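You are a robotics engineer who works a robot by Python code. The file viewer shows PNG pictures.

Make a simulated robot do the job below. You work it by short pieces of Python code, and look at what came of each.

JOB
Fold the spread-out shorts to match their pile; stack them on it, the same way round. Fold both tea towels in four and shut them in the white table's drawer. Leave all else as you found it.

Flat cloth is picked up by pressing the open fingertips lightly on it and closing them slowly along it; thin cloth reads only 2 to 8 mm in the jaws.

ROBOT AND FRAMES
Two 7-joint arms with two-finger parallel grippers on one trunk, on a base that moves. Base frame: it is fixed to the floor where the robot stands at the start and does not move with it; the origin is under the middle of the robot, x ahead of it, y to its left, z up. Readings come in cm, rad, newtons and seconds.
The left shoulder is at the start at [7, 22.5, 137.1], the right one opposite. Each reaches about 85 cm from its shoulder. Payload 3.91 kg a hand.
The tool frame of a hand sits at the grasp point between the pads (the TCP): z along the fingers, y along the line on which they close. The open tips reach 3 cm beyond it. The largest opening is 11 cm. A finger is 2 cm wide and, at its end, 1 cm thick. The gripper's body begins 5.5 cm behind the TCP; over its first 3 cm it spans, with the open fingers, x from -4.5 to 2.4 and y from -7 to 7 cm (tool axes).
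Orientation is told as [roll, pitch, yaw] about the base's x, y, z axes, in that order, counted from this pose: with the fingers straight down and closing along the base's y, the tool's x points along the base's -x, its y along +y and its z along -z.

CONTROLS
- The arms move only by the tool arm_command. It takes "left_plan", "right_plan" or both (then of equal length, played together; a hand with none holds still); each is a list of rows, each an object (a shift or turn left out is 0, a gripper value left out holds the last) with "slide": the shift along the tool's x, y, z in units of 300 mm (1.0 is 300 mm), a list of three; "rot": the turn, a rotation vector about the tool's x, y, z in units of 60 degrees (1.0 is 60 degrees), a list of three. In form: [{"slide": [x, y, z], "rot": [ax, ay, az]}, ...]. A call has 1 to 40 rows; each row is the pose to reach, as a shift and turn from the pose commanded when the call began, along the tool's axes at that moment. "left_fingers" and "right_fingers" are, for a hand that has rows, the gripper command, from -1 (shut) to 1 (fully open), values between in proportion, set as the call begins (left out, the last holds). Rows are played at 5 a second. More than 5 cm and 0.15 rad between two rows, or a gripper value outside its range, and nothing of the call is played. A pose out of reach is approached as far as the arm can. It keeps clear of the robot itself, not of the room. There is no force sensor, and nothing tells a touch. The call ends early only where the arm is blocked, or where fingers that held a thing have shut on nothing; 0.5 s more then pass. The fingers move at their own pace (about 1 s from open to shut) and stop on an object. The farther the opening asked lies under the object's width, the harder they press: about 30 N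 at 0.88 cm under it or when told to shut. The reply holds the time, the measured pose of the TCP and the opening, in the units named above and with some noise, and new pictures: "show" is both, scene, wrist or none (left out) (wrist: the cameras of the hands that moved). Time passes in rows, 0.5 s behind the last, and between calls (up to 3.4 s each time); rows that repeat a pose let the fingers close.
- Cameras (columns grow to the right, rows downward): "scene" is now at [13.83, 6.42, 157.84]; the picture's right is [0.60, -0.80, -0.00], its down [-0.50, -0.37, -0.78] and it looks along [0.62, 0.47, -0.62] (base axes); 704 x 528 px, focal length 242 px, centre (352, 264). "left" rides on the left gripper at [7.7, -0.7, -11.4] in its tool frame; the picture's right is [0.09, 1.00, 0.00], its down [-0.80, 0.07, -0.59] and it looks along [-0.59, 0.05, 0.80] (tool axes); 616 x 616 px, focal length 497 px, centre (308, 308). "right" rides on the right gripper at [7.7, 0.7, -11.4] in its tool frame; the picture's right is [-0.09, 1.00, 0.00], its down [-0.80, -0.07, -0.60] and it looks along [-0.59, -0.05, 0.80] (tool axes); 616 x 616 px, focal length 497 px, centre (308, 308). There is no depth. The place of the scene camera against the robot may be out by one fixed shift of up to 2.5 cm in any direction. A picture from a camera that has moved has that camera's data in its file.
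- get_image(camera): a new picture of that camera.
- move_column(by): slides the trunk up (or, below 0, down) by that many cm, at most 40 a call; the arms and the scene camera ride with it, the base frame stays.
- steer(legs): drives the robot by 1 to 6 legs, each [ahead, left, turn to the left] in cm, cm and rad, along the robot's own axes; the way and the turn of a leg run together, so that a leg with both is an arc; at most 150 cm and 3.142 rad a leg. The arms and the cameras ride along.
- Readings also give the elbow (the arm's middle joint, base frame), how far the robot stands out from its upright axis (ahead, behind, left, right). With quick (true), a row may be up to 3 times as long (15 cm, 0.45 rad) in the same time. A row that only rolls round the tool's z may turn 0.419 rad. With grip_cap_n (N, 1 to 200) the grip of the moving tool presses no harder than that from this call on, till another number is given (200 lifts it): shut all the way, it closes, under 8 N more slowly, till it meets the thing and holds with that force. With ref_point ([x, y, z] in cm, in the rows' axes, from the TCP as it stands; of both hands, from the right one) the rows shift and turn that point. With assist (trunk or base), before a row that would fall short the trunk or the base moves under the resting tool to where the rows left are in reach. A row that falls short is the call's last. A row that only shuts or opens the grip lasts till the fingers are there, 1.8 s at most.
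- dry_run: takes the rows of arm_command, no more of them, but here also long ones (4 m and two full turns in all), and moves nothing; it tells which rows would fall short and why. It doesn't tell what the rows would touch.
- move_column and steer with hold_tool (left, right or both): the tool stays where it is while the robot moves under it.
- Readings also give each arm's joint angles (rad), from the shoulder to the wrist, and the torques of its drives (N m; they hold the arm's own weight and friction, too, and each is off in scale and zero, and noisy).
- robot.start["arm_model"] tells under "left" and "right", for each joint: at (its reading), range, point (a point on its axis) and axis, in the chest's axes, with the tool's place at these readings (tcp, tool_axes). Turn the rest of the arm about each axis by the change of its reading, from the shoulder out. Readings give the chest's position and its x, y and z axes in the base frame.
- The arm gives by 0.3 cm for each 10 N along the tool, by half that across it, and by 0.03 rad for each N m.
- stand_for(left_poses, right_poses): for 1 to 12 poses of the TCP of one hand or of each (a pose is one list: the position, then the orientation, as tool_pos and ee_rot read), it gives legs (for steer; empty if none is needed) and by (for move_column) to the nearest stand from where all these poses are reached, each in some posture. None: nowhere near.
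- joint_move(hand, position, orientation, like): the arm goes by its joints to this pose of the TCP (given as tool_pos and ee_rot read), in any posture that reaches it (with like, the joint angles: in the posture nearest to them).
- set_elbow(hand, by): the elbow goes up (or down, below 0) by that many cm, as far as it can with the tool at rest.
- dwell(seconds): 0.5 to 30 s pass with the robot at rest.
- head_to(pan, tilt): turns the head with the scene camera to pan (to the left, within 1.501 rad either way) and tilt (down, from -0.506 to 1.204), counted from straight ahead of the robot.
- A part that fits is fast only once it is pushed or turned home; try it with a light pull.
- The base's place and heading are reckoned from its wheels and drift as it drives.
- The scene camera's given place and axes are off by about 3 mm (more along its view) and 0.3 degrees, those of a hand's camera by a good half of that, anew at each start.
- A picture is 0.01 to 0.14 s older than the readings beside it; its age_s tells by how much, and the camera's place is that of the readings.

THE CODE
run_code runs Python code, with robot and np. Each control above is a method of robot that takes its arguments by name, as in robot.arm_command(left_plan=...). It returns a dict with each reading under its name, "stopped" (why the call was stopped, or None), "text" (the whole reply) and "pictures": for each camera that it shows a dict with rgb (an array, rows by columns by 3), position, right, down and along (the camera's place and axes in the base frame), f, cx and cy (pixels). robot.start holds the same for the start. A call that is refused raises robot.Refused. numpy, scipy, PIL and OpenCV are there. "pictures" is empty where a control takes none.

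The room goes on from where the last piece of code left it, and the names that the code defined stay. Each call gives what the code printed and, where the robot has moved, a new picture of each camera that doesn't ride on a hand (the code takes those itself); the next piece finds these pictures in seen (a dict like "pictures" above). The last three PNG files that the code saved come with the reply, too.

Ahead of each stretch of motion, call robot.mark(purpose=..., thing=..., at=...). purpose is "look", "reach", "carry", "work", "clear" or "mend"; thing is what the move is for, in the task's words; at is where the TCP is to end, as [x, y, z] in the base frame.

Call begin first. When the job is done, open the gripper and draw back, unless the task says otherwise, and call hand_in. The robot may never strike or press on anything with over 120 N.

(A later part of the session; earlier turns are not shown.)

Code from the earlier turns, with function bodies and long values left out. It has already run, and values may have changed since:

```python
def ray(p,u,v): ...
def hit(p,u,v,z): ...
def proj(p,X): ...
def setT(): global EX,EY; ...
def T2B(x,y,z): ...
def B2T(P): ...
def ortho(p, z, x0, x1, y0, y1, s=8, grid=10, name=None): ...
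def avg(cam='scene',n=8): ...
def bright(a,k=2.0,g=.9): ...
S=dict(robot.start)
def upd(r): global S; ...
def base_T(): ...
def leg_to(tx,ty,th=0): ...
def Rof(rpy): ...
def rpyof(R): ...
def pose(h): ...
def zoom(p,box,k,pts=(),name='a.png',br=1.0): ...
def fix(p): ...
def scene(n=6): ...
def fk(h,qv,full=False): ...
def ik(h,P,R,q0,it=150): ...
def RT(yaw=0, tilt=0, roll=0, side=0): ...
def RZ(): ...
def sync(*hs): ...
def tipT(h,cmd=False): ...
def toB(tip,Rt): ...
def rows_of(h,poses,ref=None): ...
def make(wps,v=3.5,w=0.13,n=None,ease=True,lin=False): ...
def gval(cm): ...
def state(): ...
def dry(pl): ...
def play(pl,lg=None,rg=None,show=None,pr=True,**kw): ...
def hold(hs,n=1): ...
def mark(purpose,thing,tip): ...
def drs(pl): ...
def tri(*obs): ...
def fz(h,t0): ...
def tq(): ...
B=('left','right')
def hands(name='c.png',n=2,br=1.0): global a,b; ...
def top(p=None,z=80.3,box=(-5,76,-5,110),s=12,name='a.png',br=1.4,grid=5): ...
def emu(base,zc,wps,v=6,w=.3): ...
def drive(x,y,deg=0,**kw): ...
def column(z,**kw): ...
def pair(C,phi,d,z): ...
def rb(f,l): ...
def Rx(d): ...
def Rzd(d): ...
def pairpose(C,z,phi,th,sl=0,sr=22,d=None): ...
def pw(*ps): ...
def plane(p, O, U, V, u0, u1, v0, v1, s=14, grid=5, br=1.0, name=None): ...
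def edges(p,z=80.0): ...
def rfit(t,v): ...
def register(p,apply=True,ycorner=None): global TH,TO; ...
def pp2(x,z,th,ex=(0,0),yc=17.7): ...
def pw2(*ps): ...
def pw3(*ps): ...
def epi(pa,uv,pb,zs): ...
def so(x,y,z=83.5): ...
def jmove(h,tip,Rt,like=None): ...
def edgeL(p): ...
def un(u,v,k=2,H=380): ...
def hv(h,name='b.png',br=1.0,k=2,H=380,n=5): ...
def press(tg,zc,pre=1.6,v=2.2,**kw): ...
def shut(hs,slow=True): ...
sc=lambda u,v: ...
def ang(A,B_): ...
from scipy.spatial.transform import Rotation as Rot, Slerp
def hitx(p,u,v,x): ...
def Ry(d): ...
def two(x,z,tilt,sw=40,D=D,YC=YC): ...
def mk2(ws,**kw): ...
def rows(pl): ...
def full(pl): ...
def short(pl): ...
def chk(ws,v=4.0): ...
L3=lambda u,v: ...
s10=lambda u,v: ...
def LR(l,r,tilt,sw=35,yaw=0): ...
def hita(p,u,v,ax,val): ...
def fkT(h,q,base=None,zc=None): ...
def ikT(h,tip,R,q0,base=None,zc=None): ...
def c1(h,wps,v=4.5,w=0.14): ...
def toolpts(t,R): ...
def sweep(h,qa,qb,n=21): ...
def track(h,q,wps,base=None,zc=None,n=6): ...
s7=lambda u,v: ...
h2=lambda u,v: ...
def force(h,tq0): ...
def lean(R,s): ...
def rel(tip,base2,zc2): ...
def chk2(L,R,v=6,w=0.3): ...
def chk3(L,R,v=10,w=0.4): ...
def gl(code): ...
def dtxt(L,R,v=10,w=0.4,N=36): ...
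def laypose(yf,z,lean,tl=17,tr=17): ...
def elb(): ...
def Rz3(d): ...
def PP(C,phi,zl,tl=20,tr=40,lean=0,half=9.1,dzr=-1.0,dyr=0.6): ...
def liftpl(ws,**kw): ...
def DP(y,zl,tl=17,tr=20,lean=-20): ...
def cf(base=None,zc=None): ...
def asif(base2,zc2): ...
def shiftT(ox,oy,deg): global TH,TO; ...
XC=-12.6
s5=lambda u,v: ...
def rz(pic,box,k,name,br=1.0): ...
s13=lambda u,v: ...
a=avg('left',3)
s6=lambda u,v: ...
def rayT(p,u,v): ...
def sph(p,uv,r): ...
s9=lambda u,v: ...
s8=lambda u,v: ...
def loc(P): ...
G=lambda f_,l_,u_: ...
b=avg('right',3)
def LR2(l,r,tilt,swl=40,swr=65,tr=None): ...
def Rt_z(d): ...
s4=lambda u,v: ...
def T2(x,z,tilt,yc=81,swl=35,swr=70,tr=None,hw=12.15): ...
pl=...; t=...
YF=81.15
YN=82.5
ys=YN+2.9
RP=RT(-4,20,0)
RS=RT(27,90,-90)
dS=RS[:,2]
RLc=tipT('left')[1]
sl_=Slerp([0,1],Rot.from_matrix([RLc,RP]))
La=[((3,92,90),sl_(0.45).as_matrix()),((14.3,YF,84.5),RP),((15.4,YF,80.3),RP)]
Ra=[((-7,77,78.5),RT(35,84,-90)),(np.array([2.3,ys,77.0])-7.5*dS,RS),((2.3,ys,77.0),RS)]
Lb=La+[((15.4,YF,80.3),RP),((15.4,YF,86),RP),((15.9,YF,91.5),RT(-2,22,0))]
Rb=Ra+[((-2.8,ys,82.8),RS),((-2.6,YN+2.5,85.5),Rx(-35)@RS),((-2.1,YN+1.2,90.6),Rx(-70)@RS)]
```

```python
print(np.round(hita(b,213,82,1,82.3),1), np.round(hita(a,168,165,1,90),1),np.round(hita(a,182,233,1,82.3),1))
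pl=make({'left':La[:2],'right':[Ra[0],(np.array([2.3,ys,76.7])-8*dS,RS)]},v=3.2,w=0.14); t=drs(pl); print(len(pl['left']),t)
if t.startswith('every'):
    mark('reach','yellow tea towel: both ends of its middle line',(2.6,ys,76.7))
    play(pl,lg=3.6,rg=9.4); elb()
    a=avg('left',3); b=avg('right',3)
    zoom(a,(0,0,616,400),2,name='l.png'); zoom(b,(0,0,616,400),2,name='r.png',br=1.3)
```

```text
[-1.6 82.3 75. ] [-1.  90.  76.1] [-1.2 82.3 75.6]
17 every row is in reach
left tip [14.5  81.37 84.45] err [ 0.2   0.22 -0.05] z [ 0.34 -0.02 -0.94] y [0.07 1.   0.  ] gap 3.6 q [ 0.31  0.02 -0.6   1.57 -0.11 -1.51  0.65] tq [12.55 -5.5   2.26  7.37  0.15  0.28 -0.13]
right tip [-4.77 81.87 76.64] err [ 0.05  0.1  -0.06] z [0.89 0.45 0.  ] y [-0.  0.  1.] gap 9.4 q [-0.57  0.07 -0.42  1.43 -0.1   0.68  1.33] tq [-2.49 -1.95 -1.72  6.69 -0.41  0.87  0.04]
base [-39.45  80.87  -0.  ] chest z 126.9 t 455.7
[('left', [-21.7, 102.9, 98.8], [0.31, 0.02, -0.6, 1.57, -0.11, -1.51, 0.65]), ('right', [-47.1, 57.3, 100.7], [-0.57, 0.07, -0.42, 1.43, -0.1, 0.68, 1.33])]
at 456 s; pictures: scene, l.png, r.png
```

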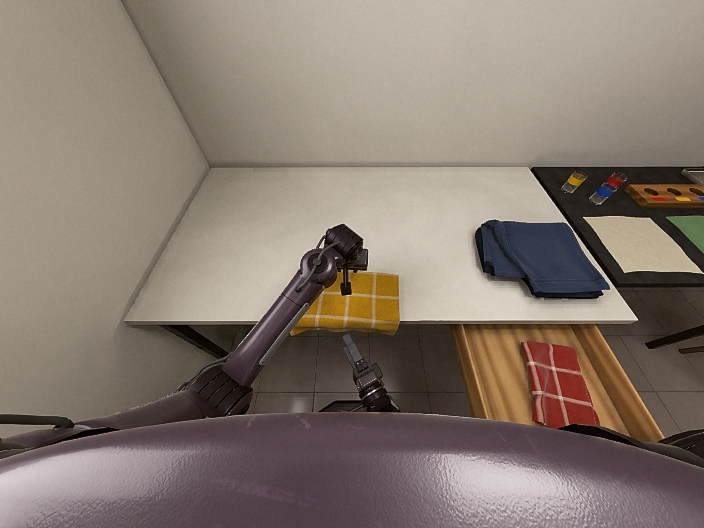

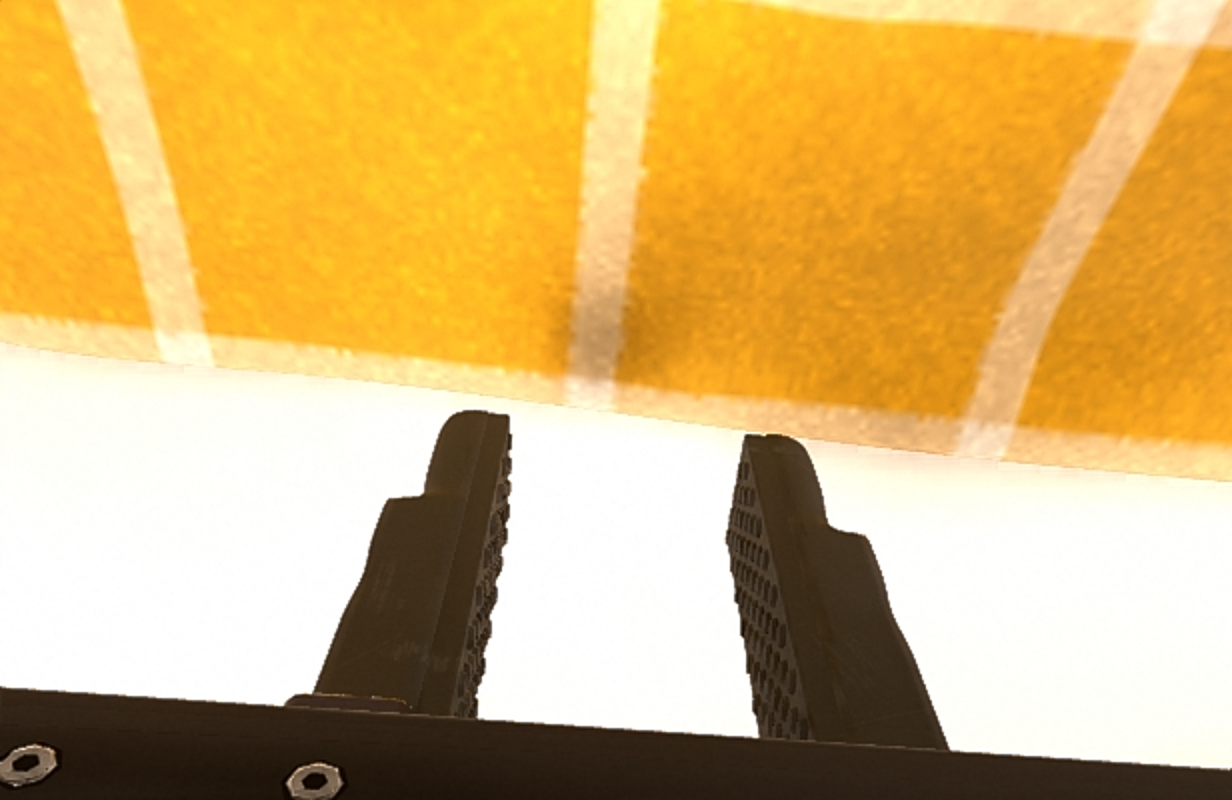

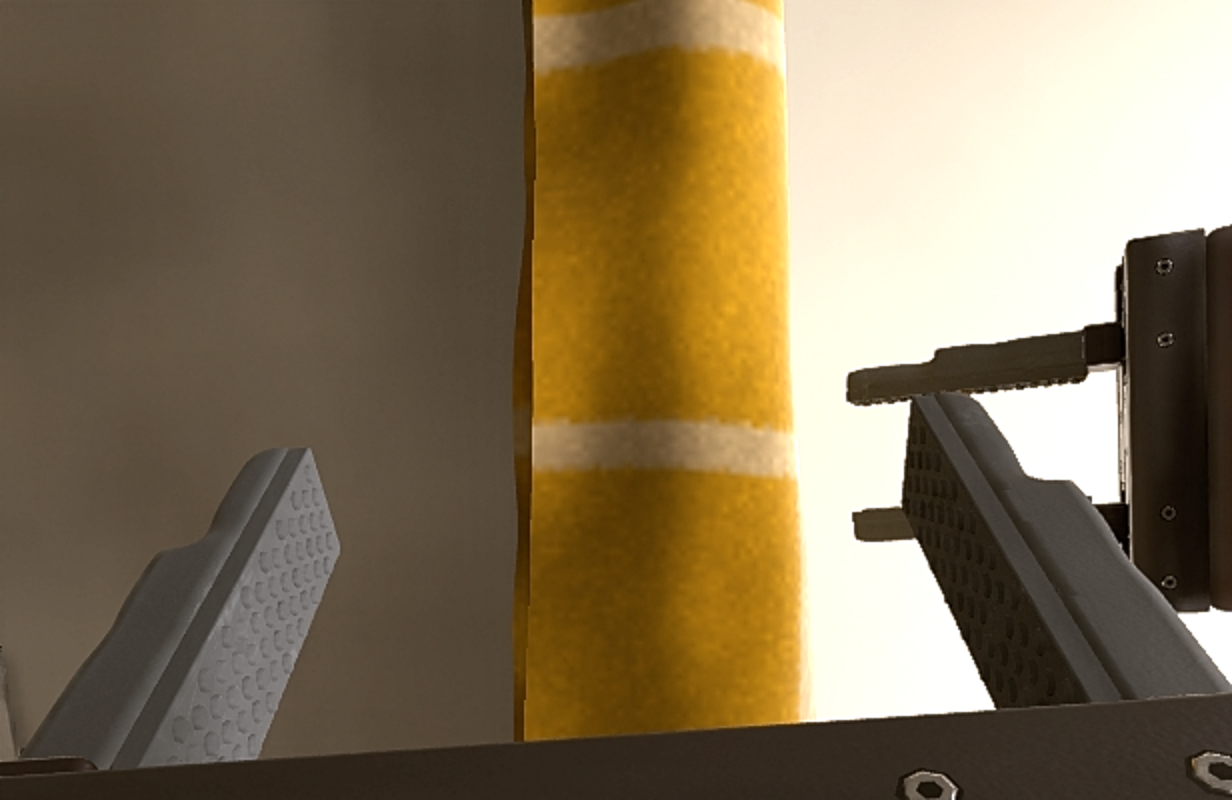

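```python
print('fold',np.round(hita(a,*h2(592,408),2,80.7),2),'top end',np.round(hita(b,*h2(532,447),1,82.2),2),'bottom end',np.round(hita(b,*h2(515,430),1,82.3),2))
T0=tq()
pl=make({'right':[((2.0,ys,76.9),RS)],'left':[((15.3,YF-0.1,80.25),RP)]},v=1.8); t=drs(pl); print(t)
if t.startswith('every'):
    play(pl); print('fz',fz('left',T0['left']))
    # lower pad = centre - 4.7
    pl=make({'right':[((1.9,ys,79.3),RS),((0.4,ys,80.7),RS),((-1.1,ys,81.7),RS),((-2.4,ys,83.3),RS)]},v=1.0); t=drs(pl); print(t)
    if t.startswith('every') and not S['stopped']:
        play(pl)
    a=avg('left',3); b=avg('right',3)
    zoom(a,(0,0,616,400),2,name='l.png'); zoom(b,(0,0,616,400),2,name='r.png',br=1.2)
```

```text
fold [16.78 80.88 80.7 ] top end [-22.61  82.2   77.39] bottom end [-17.83  82.3   76.76]
every row is in reach
left tip [15.45 81.24 80.51] err [0.15 0.19 0.26] z [ 0.34 -0.02 -0.94] y [0.07 1.   0.  ] gap 3.58 q [ 0.32  0.02 -0.62  1.44 -0.09 -1.4   0.66] tq [11.11 -4.63  1.21  5.73  0.18  0.33 -0.04]
right tip [ 2.02 85.5  76.86] err [ 0.02  0.1  -0.04] z [0.89 0.45 0.  ] y [-0.  0.  1.] gap 9.4 q [-0.39 -0.03 -0.43  1.31 -0.1   0.59  1.32] tq [-0.1  -3.87 -1.71  7.27 -0.36  0.82  0.03]
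base [-39.45  80.87  -0.  ] chest z 126.91 t 457.1
fz 3.3766276233558825
every row is in reach
left tip [15.49 81.2  80.51] err [0.19 0.15 0.26] z [ 0.34 -0.02 -0.94] y [0.07 1.   0.  ] gap 3.58 q [ 0.32  0.02 -0.62  1.44 -0.09 -1.39  0.66] tq [10.66 -4.35  1.6   6.01  0.1   0.27 -0.13]
right tip [-2.39 85.46 83.23] err [ 0.01  0.06 -0.07] z [0.89 0.45 0.  ] y [-0.  0.  1.] gap 9.4 q [-0.61  0.04 -0.48  1.65 -0.05  0.48  1.3 ] tq [-2.08 -2.48 -2.52  7.23 -0.51  0.98  0.04]
base [-39.45  80.87  -0.  ] chest z 126.91 t 459.5
at 460 s; pictures: scene, l.png, r.png
```

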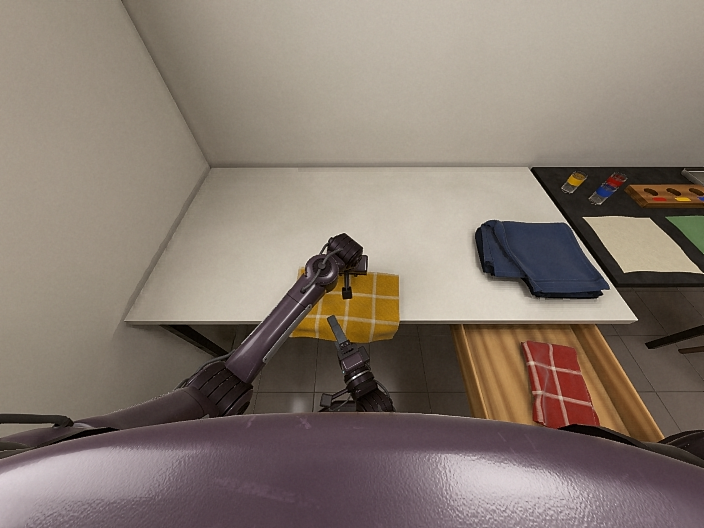

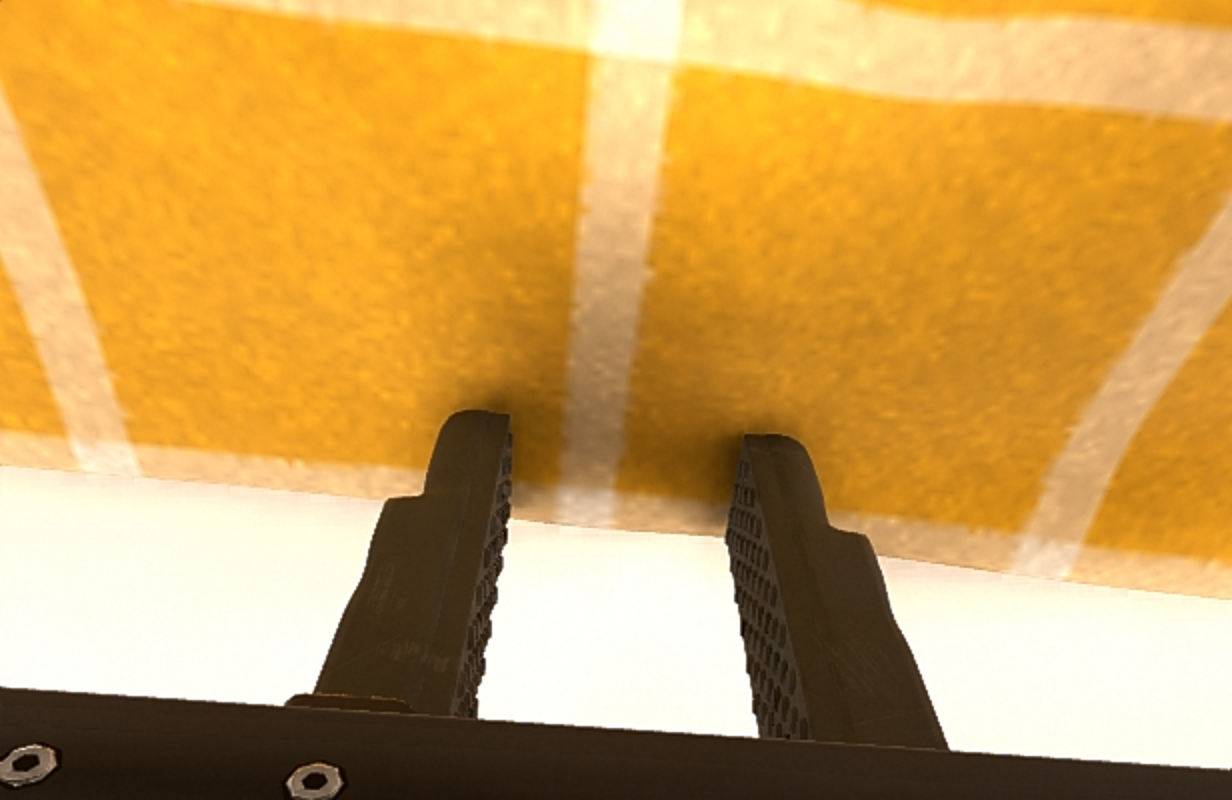

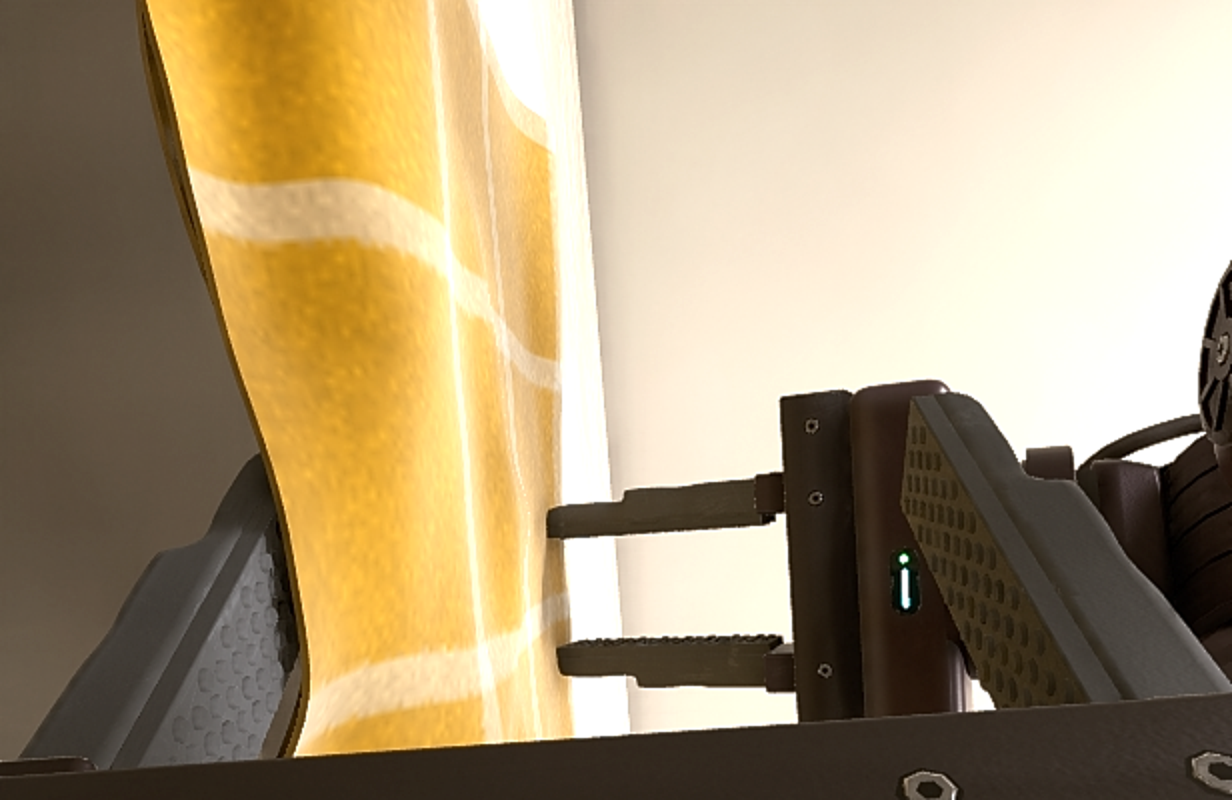

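```python
import inspect
state()
```

```text
left tip [15.49 81.2  80.51] err [0.19 0.15 0.26] z [ 0.34 -0.02 -0.94] y [0.07 1.   0.  ] gap 3.58 q [ 0.32  0.02 -0.62  1.44 -0.09 -1.39  0.66] tq [10.66 -4.35  1.6   6.01  0.1   0.27 -0.13]
right tip [-2.39 85.46 83.23] err [ 0.01  0.06 -0.07] z [0.89 0.45 0.  ] y [-0.  0.  1.] gap 9.4 q [-0.61  0.04 -0.48  1.65 -0.05  0.48  1.3 ] tq [-2.08 -2.48 -2.52  7.23 -0.51  0.98  0.04]
base [-39.45  80.87  -0.  ] chest z 126.91 t 459.5
at 460 s; pictures: none, as the robot has not moved
```

```python
hands('h.png')
p=scene(2)
from PIL import Image
Image.fromarray(p['rgb'].astype(np.uint8)).resize((1408,1056),Image.LANCZOS).save('s.png')
RP=RT(-4,20,0); RS=RT(27,90,-90)
def lift(C,mid,ph1=22,z1=97,ph2=68,z2=99,dz=0):
    L=[((15.4,YF,86),RP),((15.9,YF,91.5),RP)]
    R=[((-2.6,YN+2.5,85.5),Rx(-35)@RS),((-2.1,YN+1.2,90.6),Rx(-70)@RS)]
    w1=PP(mid,ph1,z1,20,48,-6); w2=PP(C,ph2,z2,15,40,-20)
    return L+[w1[0],w2[0]],R+[w1[1],w2[1]]
for C,mid in [((12,78),(9,80)),((16,77),(12,79)),((18,76),(14,78)),((18,74),(15,76)),((20,74),(16,77))]:
    L,R=lift(C,mid); print(C,mid,dtxt(L,R))
```

```text
(12, 78) (9, 80) r 12-17 the arm would meet the robot's bod
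(16, 77) (12, 79) r 17-17 the arm would meet the robot's bod
(18, 76) (14, 78) OK
(18, 74) (15, 76) OK
(20, 74) (16, 77) OK
at 460 s; pictures: scene, h.png, s.png
```

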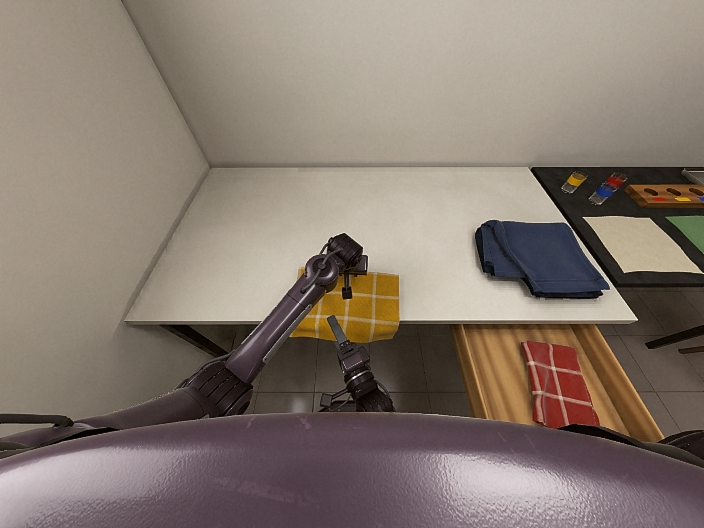

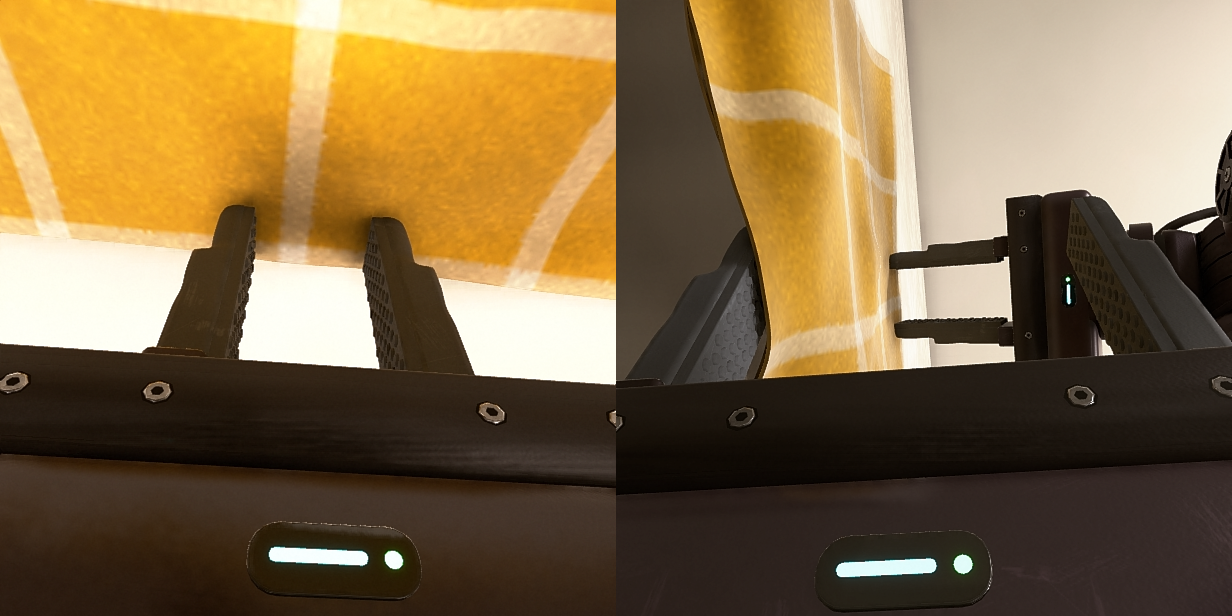

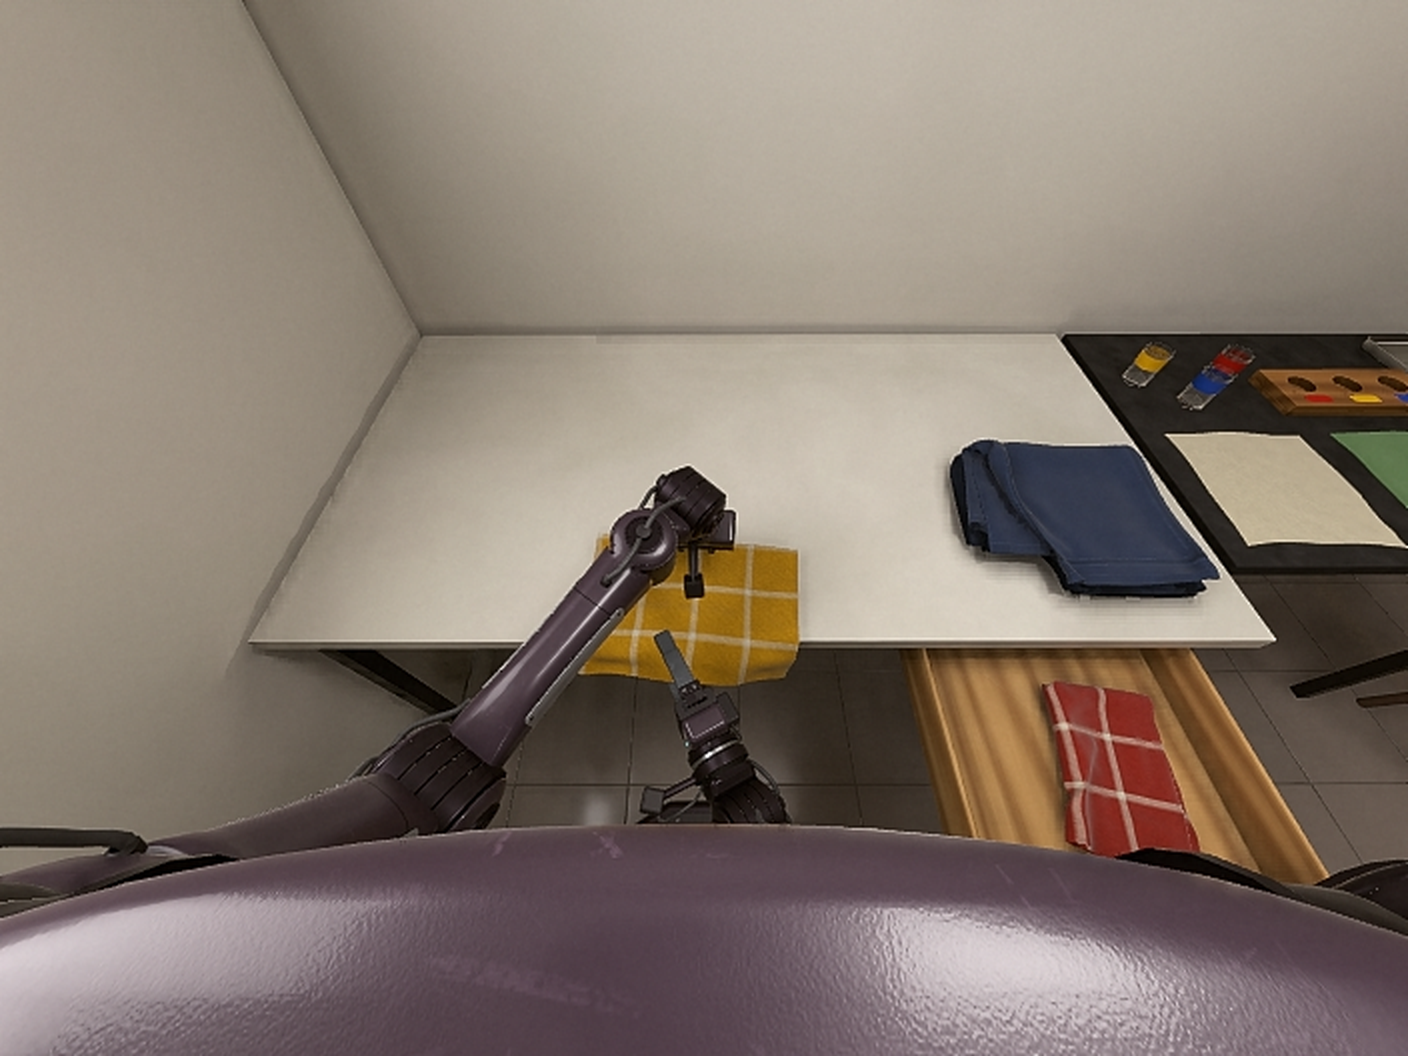

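```python
mark('reach','yellow tea towel',(-2.4,85.45,83.25))
play(hold(('right',),6),rg=0,grip_cap_n=25,pr=False); print(S['right_finger_gap'])
shut(('left',))
state(); hands('h.png')
```

```text
0.28
[0.36]
[0.32]
left tip [15.5  81.19 80.53] err [0.2  0.14 0.28] z [ 0.35 -0.02 -0.94] y [0.07 1.   0.  ] gap 0.32 q [ 0.32  0.02 -0.63  1.45 -0.09 -1.39  0.65] tq [ 9.82 -2.77  1.58  5.11  0.19 -0.26 -0.05]
right tip [-2.37 85.48 83.26] err [ 0.03  0.08 -0.04] z [0.89 0.45 0.  ] y [-0. -0.  1.] gap 0.28 q [-0.61  0.03 -0.48  1.65 -0.06  0.48  1.3 ] tq [-2.12 -2.75 -2.25  7.49 -0.52  0.94  0.06]
base [-39.45  80.87  -0.  ] chest z 126.92 t 466.6
at 467 s; pictures: scene, h.png
```

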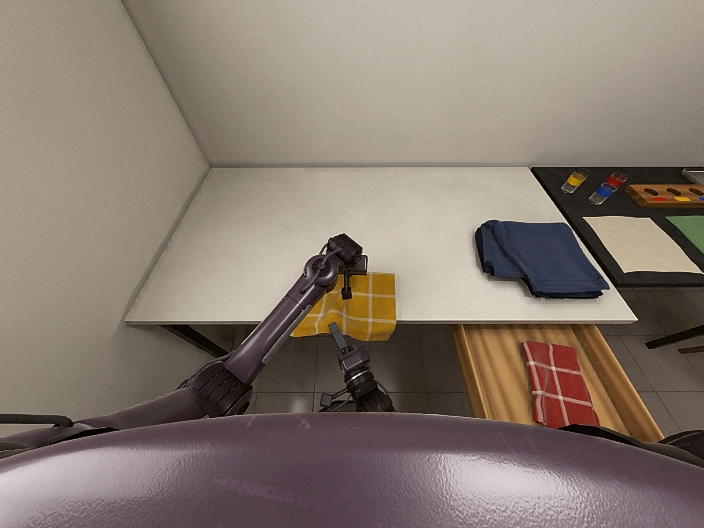

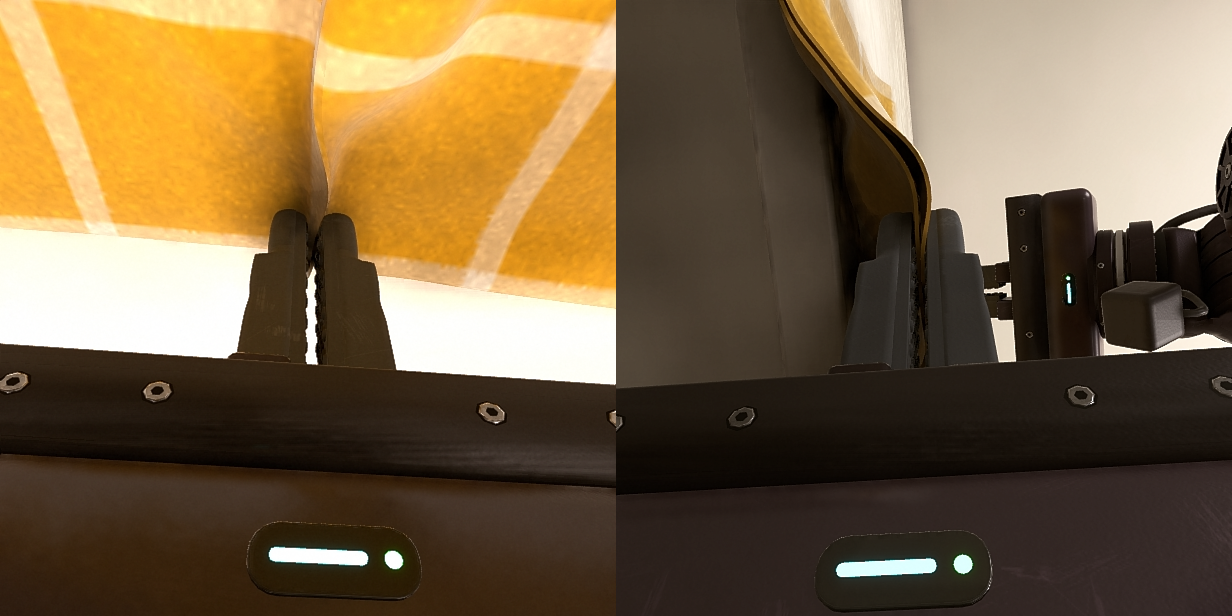

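```python
for C,mid,z2 in [((18,76),(14,78),101),((18,76),(14,78),103),((17,75),(14,77),102),((15,75),(14,77),102),((14,76),(14,77),102),((13,77),(14,77),102)]:
    L,R=lift(C,mid,z2=z2); print(C,mid,z2,dtxt(L,R,v=4.5,w=0.14,N=40))
```

```text
(18, 76) (14, 78) 101 OK
(18, 76) (14, 78) 103 r 19-19 the arm would meet the robot's bod
(17, 75) (14, 77) 102 OK
(15, 75) (14, 77) 102 OK
(14, 76) (14, 77) 102 OK
(13, 77) (14, 77) 102 OK
at 467 s; pictures: scene
```

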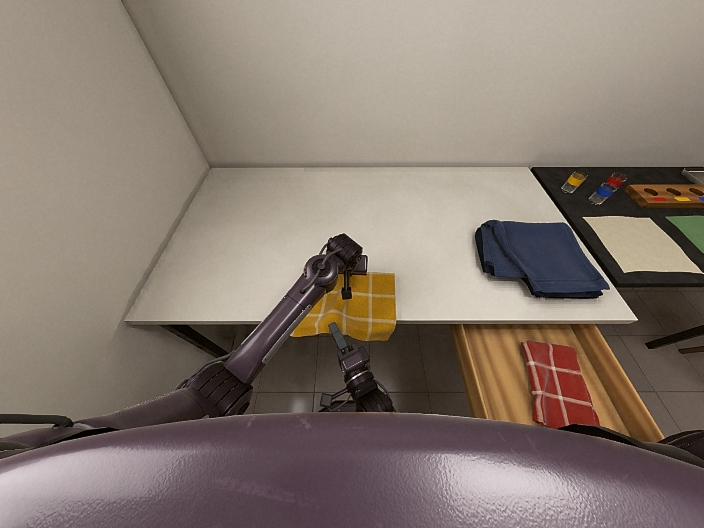

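```python
L,R=lift((14,76),(14,77),z2=101)
pl=make({'left':L,'right':R},v=3.0,w=0.12); print(len(pl['left'])); t_=drs(pl); print(t_[:200])
# check tip distance along the path
dd=[np.linalg.norm((a_[0]+3*a_[1][:,2])-(b_[0]+3*b_[1][:,2])) for a_,b_ in zip(pl['left'],pl['right'])]; print(np.round(dd,1))
if t_.startswith('every'):
    mark('work','yellow tea towel',L[-1][0])
    play(pl); elb(); hands('h.png')
```

```text
28
every row is in reach
[18.5 18.4 18.4 18.4 18.4 18.4 18.4 18.4 18.4 18.4 18.3 18.2 18.2 18.2 18.2 18.3 18.4 18.4 18.3 17.9 17.6 17.5 17.4 17.5 17.6 17.9 18.1 18.2]
left tip [ 17.54  84.53 100.92] err [ 0.13  0.1  -0.08] z [ 0.41  0.12 -0.91] y [-0.87  0.35 -0.34] gap 0.32 q [ 0.65  0.09 -0.78  1.71  0.41 -1.92  1.57] tq [15.1  -3.93  4.58  6.13  0.23  0.42  0.  ]
right tip [10.05 67.9  99.95] err [ 0.01  0.11 -0.05] z [ 0.48  0.5  -0.72] y [-0.87  0.35 -0.34] gap 0.28 q [ 0.28  0.64 -0.11  2.12 -1.43 -0.52  0.74] tq [5.44 3.95 4.99 4.51 1.04 0.16 0.03]
base [-39.45  80.87  -0.  ] chest z 126.9 t 475.6
[('left', [-13.0, 104.9, 103.9], [0.65, 0.09, -0.78, 1.71, 0.41, -1.92, 1.57]), ('right', [-24.0, 40.6, 104.3], [0.28, 0.64, -0.11, 2.12, -1.43, -0.52, 0.74])]
at 476 s; pictures: scene, h.png
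```

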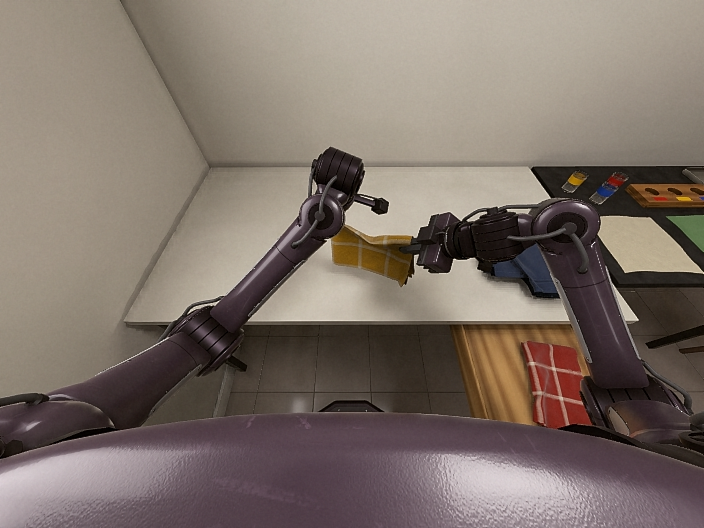

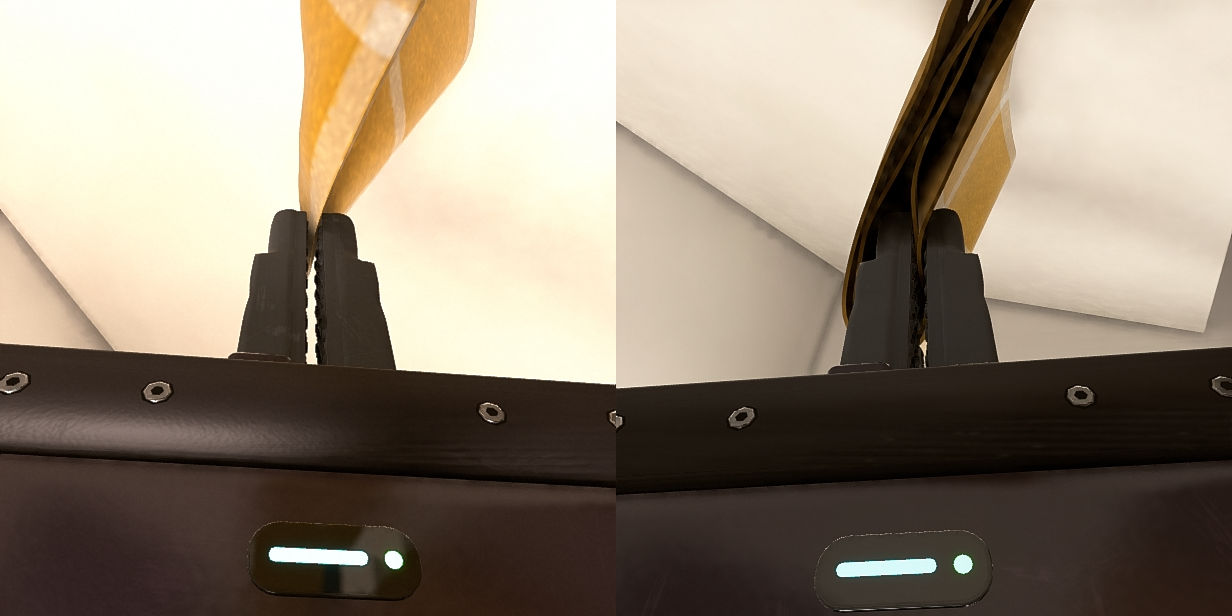

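```python
p=scene(4)
rz(p,(300,190,460,310),8,'z1.png',1.3)
ortho(p,68.3,-32,4,0,55,s=16,grid=5,name='o1.png')
```

```text
at 476 s; pictures: z1.png, o1.png
```

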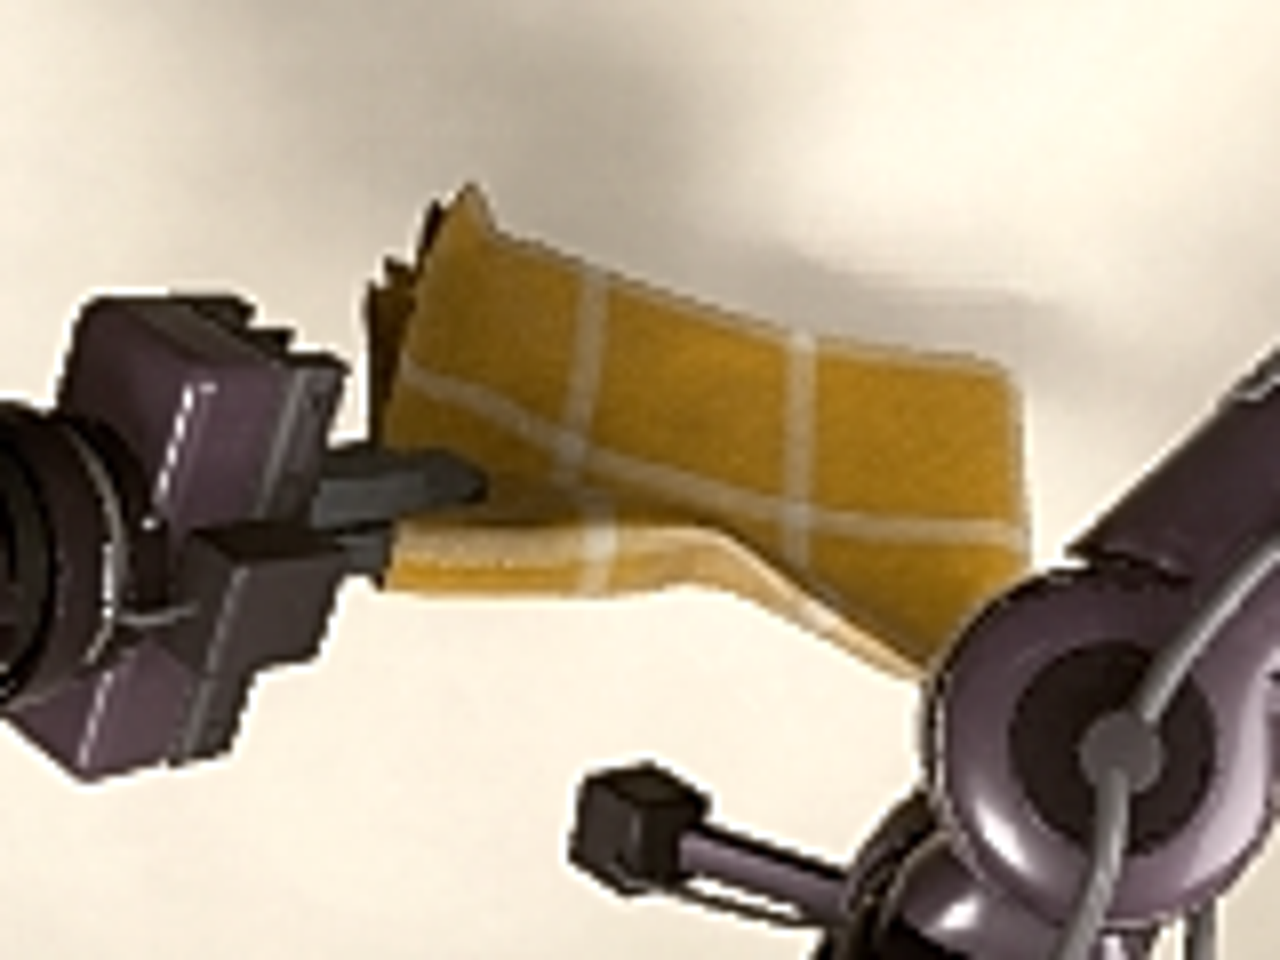

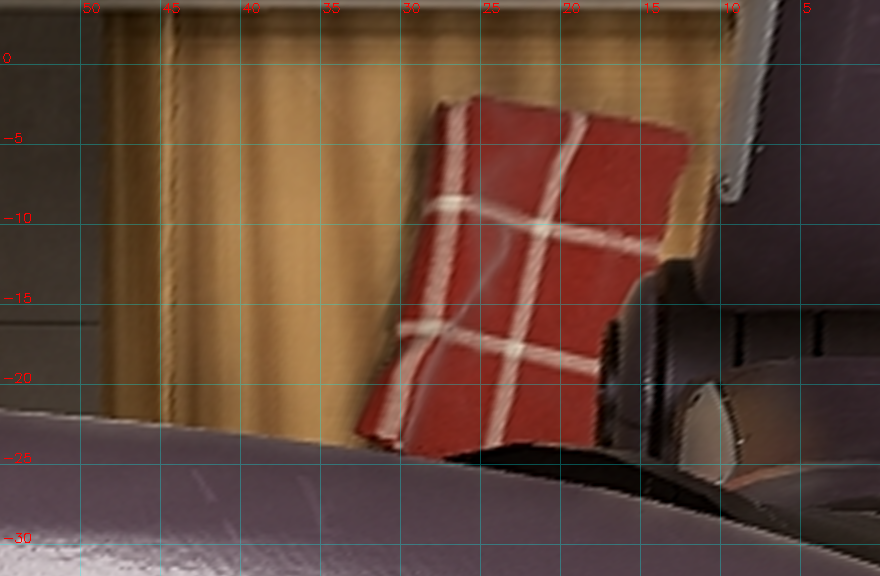

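```python
def DQ(yl,yr,zl,zr,tl,tr,ll,lr):
    return (np.array([XC+9.1,yl,zl]),Rx(ll)@RT(0,tl,0)),(np.array([XC-9.1,yr,zr]),Rx(lr)@RT(0,tr,0))
WL=[DQ(28.8,28.6,93,92.4,16,35,-20,-20),DQ(28.2,27.4,86.5,85.9,17,30,-20,-20),DQ(35.2,34,78.6,78,17,22,-17,-18),DQ(42.3,40.5,71,70.5,17,16,-10,-12)]
WO=[DQ(43.1,41.5,72.8,72.3,17,16,-10,-12),DQ(44,42.5,78,77.5,17,16,-10,-12),DQ(46,45,90,90,17,16,-10,-12)]
for st,zc in [((-43,74.5,-67),126.9),((-43,78,-67),126.9),((-43,80.9,-67),126.9),((-43,84,-67),126.9),((-43,80.9,-62),126.9),((-43,80.9,-72),126.9)]:
    f=asif(st,zc)
    L=[f(*w[0]) for w in WL+WO]; R=[f(*w[1]) for w in WL+WO]
    print(st,zc,dtxt(L,R,v=4,w=0.14,N=40))
    for h,k in (('left',0),('right',1)):
        q=np.array(S[h+'_joint_angles']) if h+'_joint_angles' in S else None
print([k for k in S])
```

```text
(-43, 74.5, -67) 126.9 OK
(-43, 78, -67) 126.9 OK
(-43, 80.9, -67) 126.9 OK
(-43, 84, -67) 126.9 OK
(-43, 80.9, -62) 126.9 OK
(-43, 80.9, -72) 126.9 OK
['stopped', 'text', 'clock', 'left_tool_pos', 'left_ee_rot', 'left_finger_gap', 'left_joint angles', 'left_joint torques', 'left_elbow', 'right_tool_pos', 'right_ee_rot', 'right_finger_gap', 'right_joint angles', 'right_joint torques', 'right_elbow', 'trunk travel left (down, up)', 'robot x, y, heading', 'stands out', 'chest position', 'chest axes', 'head pan, tilt', 'pictures', 'arm_model', "left joints allow a turn about the tool's z of", "right joints allow a turn about the tool's z of", 'left hand out of reach, approached as far as the arm can', 'right hand out of reach, approached as far as the arm can', 'cut short', 'stopped in row 19 (left hand)']
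at 476 s; pictures: scene
```

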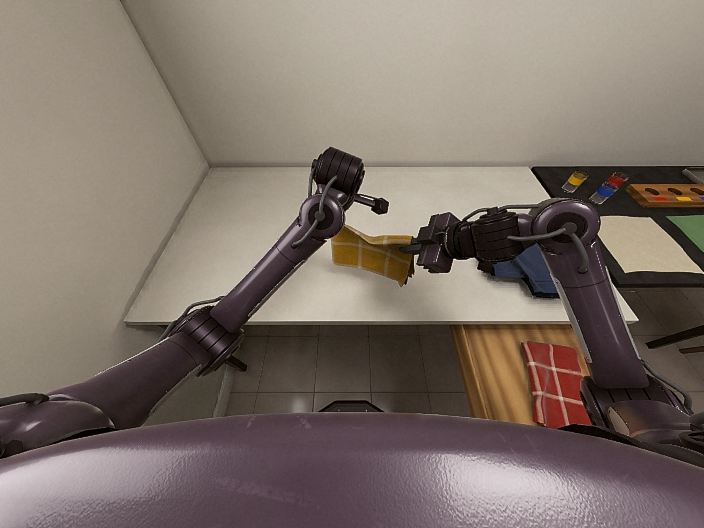

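```python
for st,zc in [((-43,76,-67),126.9),((-43,78,-67),126.9),((-43,80.9,-67),126.9),((-43,80.9,-62),126.9),((-43,78,-60),126.9)]:
  for yaw,tl in [(0,55),(-20,55),(-30,50)]:
    f=asif(st,zc); RPu=RT(yaw,tl,0)
    Rw=[w[1] for w in WL+WO[:2]]+[((-30,43,84),RT(yaw/2,35,0)),((-36.5,41,77),RPu),((-34,40,72),RPu),((1.8,40,72),RPu)]
    Lw=[w[0] for w in WL+WO[:2]]+[((-4,50,92),WO[0][0][1]),((-2,58,98),WO[0][0][1]),((0,62,100),WO[0][0][1]),((2,66,102),WO[0][0][1])]
    print(st,zc,yaw,tl,dtxt([f(*w) for w in Lw],[f(*w) for w in Rw],v=4,w=0.14,N=40))
print(S['stands out'])
```

```text
(-43, 76, -67) 126.9 0 55 l 23-36 joint 4, 6 at its end (1 is at the | r 36-36 the arm would meet the robot's bod
(-43, 76, -67) 126.9 -20 55 l 23-36 joint 4, 6 at its end (1 is at the | r 36-36 the arm would meet the robot's bod
(-43, 76, -67) 126.9 -30 50 l 23-36 joint 4, 6 at its end (1 is at the | r 35-36 the arm would meet the robot's bod
(-43, 78, -67) 126.9 0 55 l 23-36 joint 4, 6 at its end (1 is at the | r 36-36 the arm would meet the robot's bod
(-43, 78, -67) 126.9 -20 55 l 23-36 joint 4, 6 at its end (1 is at the | r 36-36 the arm would meet the robot's bod
(-43, 78, -67) 126.9 -30 50 l 23-36 joint 4, 6 at its end (1 is at the | r 35-36 the arm would meet the robot's bod
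(-43, 80.9, -67) 126.9 0 55 l 24-36 joint 4, 6 at its end (1 is at the | r 35-36 the arm would meet the robot's bod
(-43, 80.9, -67) 126.9 -20 55 l 24-36 joint 4, 6 at its end (1 is at the | r 36-36 the arm would meet the robot's bod
(-43, 80.9, -67) 126.9 -30 50 l 24-36 joint 4, 6 at its end (1 is at the | r 35-36 the arm would meet the robot's bod
(-43, 80.9, -62) 126.9 0 55 l 23-35 joint 4, 6 at its end (1 is at the
(-43, 80.9, -62) 126.9 -20 55 l 23-35 joint 4, 6 at its end (1 is at the
(-43, 80.9, -62) 126.9 -30 50 l 23-35 joint 4, 6 at its end (1 is at the
(-43, 78, -60) 126.9 0 55 l 22-34 joint 4, 6 at its end (1 is at the
(-43, 78, -60) 126.9 -20 55 l 23-35 joint 4, 6 at its end (1 is at the
(-43, 78, -60) 126.9 -30 50 l 23-35 joint 4, 6 at its end (1 is at the
[59.0, 26.0, 30.0, 48.0]
at 476 s; pictures: scene
```

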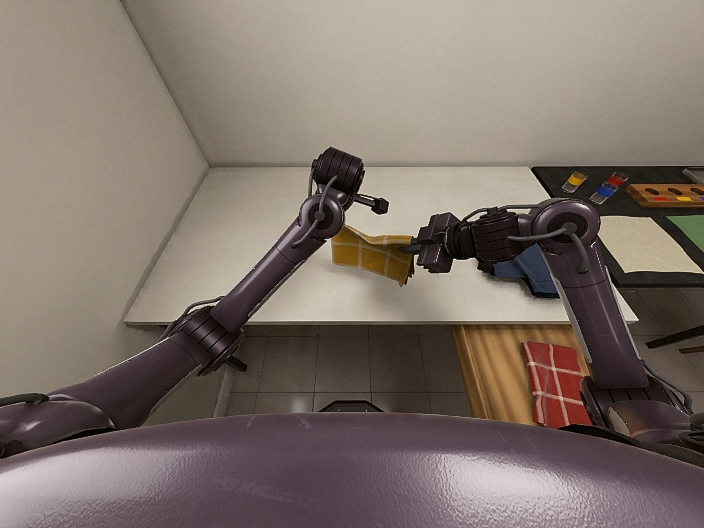

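```python
mark('carry','yellow tea towel',WL[0][0][0])
r=drive(-43,80.9,-62); print(r['stopped']); state(); elb()
hands('h.png'); p=scene(3)
Image.fromarray(p['rgb'].astype(np.uint8)).resize((1408,1056),Image.LANCZOS).save('s.png')
```

```text
None
left tip [-12.16  33.04 100.92] err [0. 0. 0.] z [ 0.3  -0.29 -0.91] y [-0.12  0.93 -0.34] gap 0.32 q [ 0.65  0.09 -0.77  1.71  0.41 -1.92  1.57] tq [15.32 -4.13  4.24  5.64  0.13  0.44 -0.06]
right tip [-30.34  31.42  99.95] err [0. 0. 0.] z [ 0.67 -0.18 -0.72] y [-0.12  0.93 -0.34] gap 0.28 q [ 0.28  0.64 -0.11  2.12 -1.43 -0.52  0.74] tq [5.32 4.56 5.33 4.41 1.17 0.22 0.04]
base [-43.02  81.08  -1.07] chest z 126.9 t 479.0
[('left', [-9.4, 69.6, 103.9], [0.65, 0.09, -0.77, 1.71, 0.41, -1.92, 1.57]), ('right', [-70.8, 47.8, 104.3], [0.28, 0.64, -0.11, 2.12, -1.43, -0.52, 0.74])]
at 479 s; pictures: scene, h.png, s.png
```

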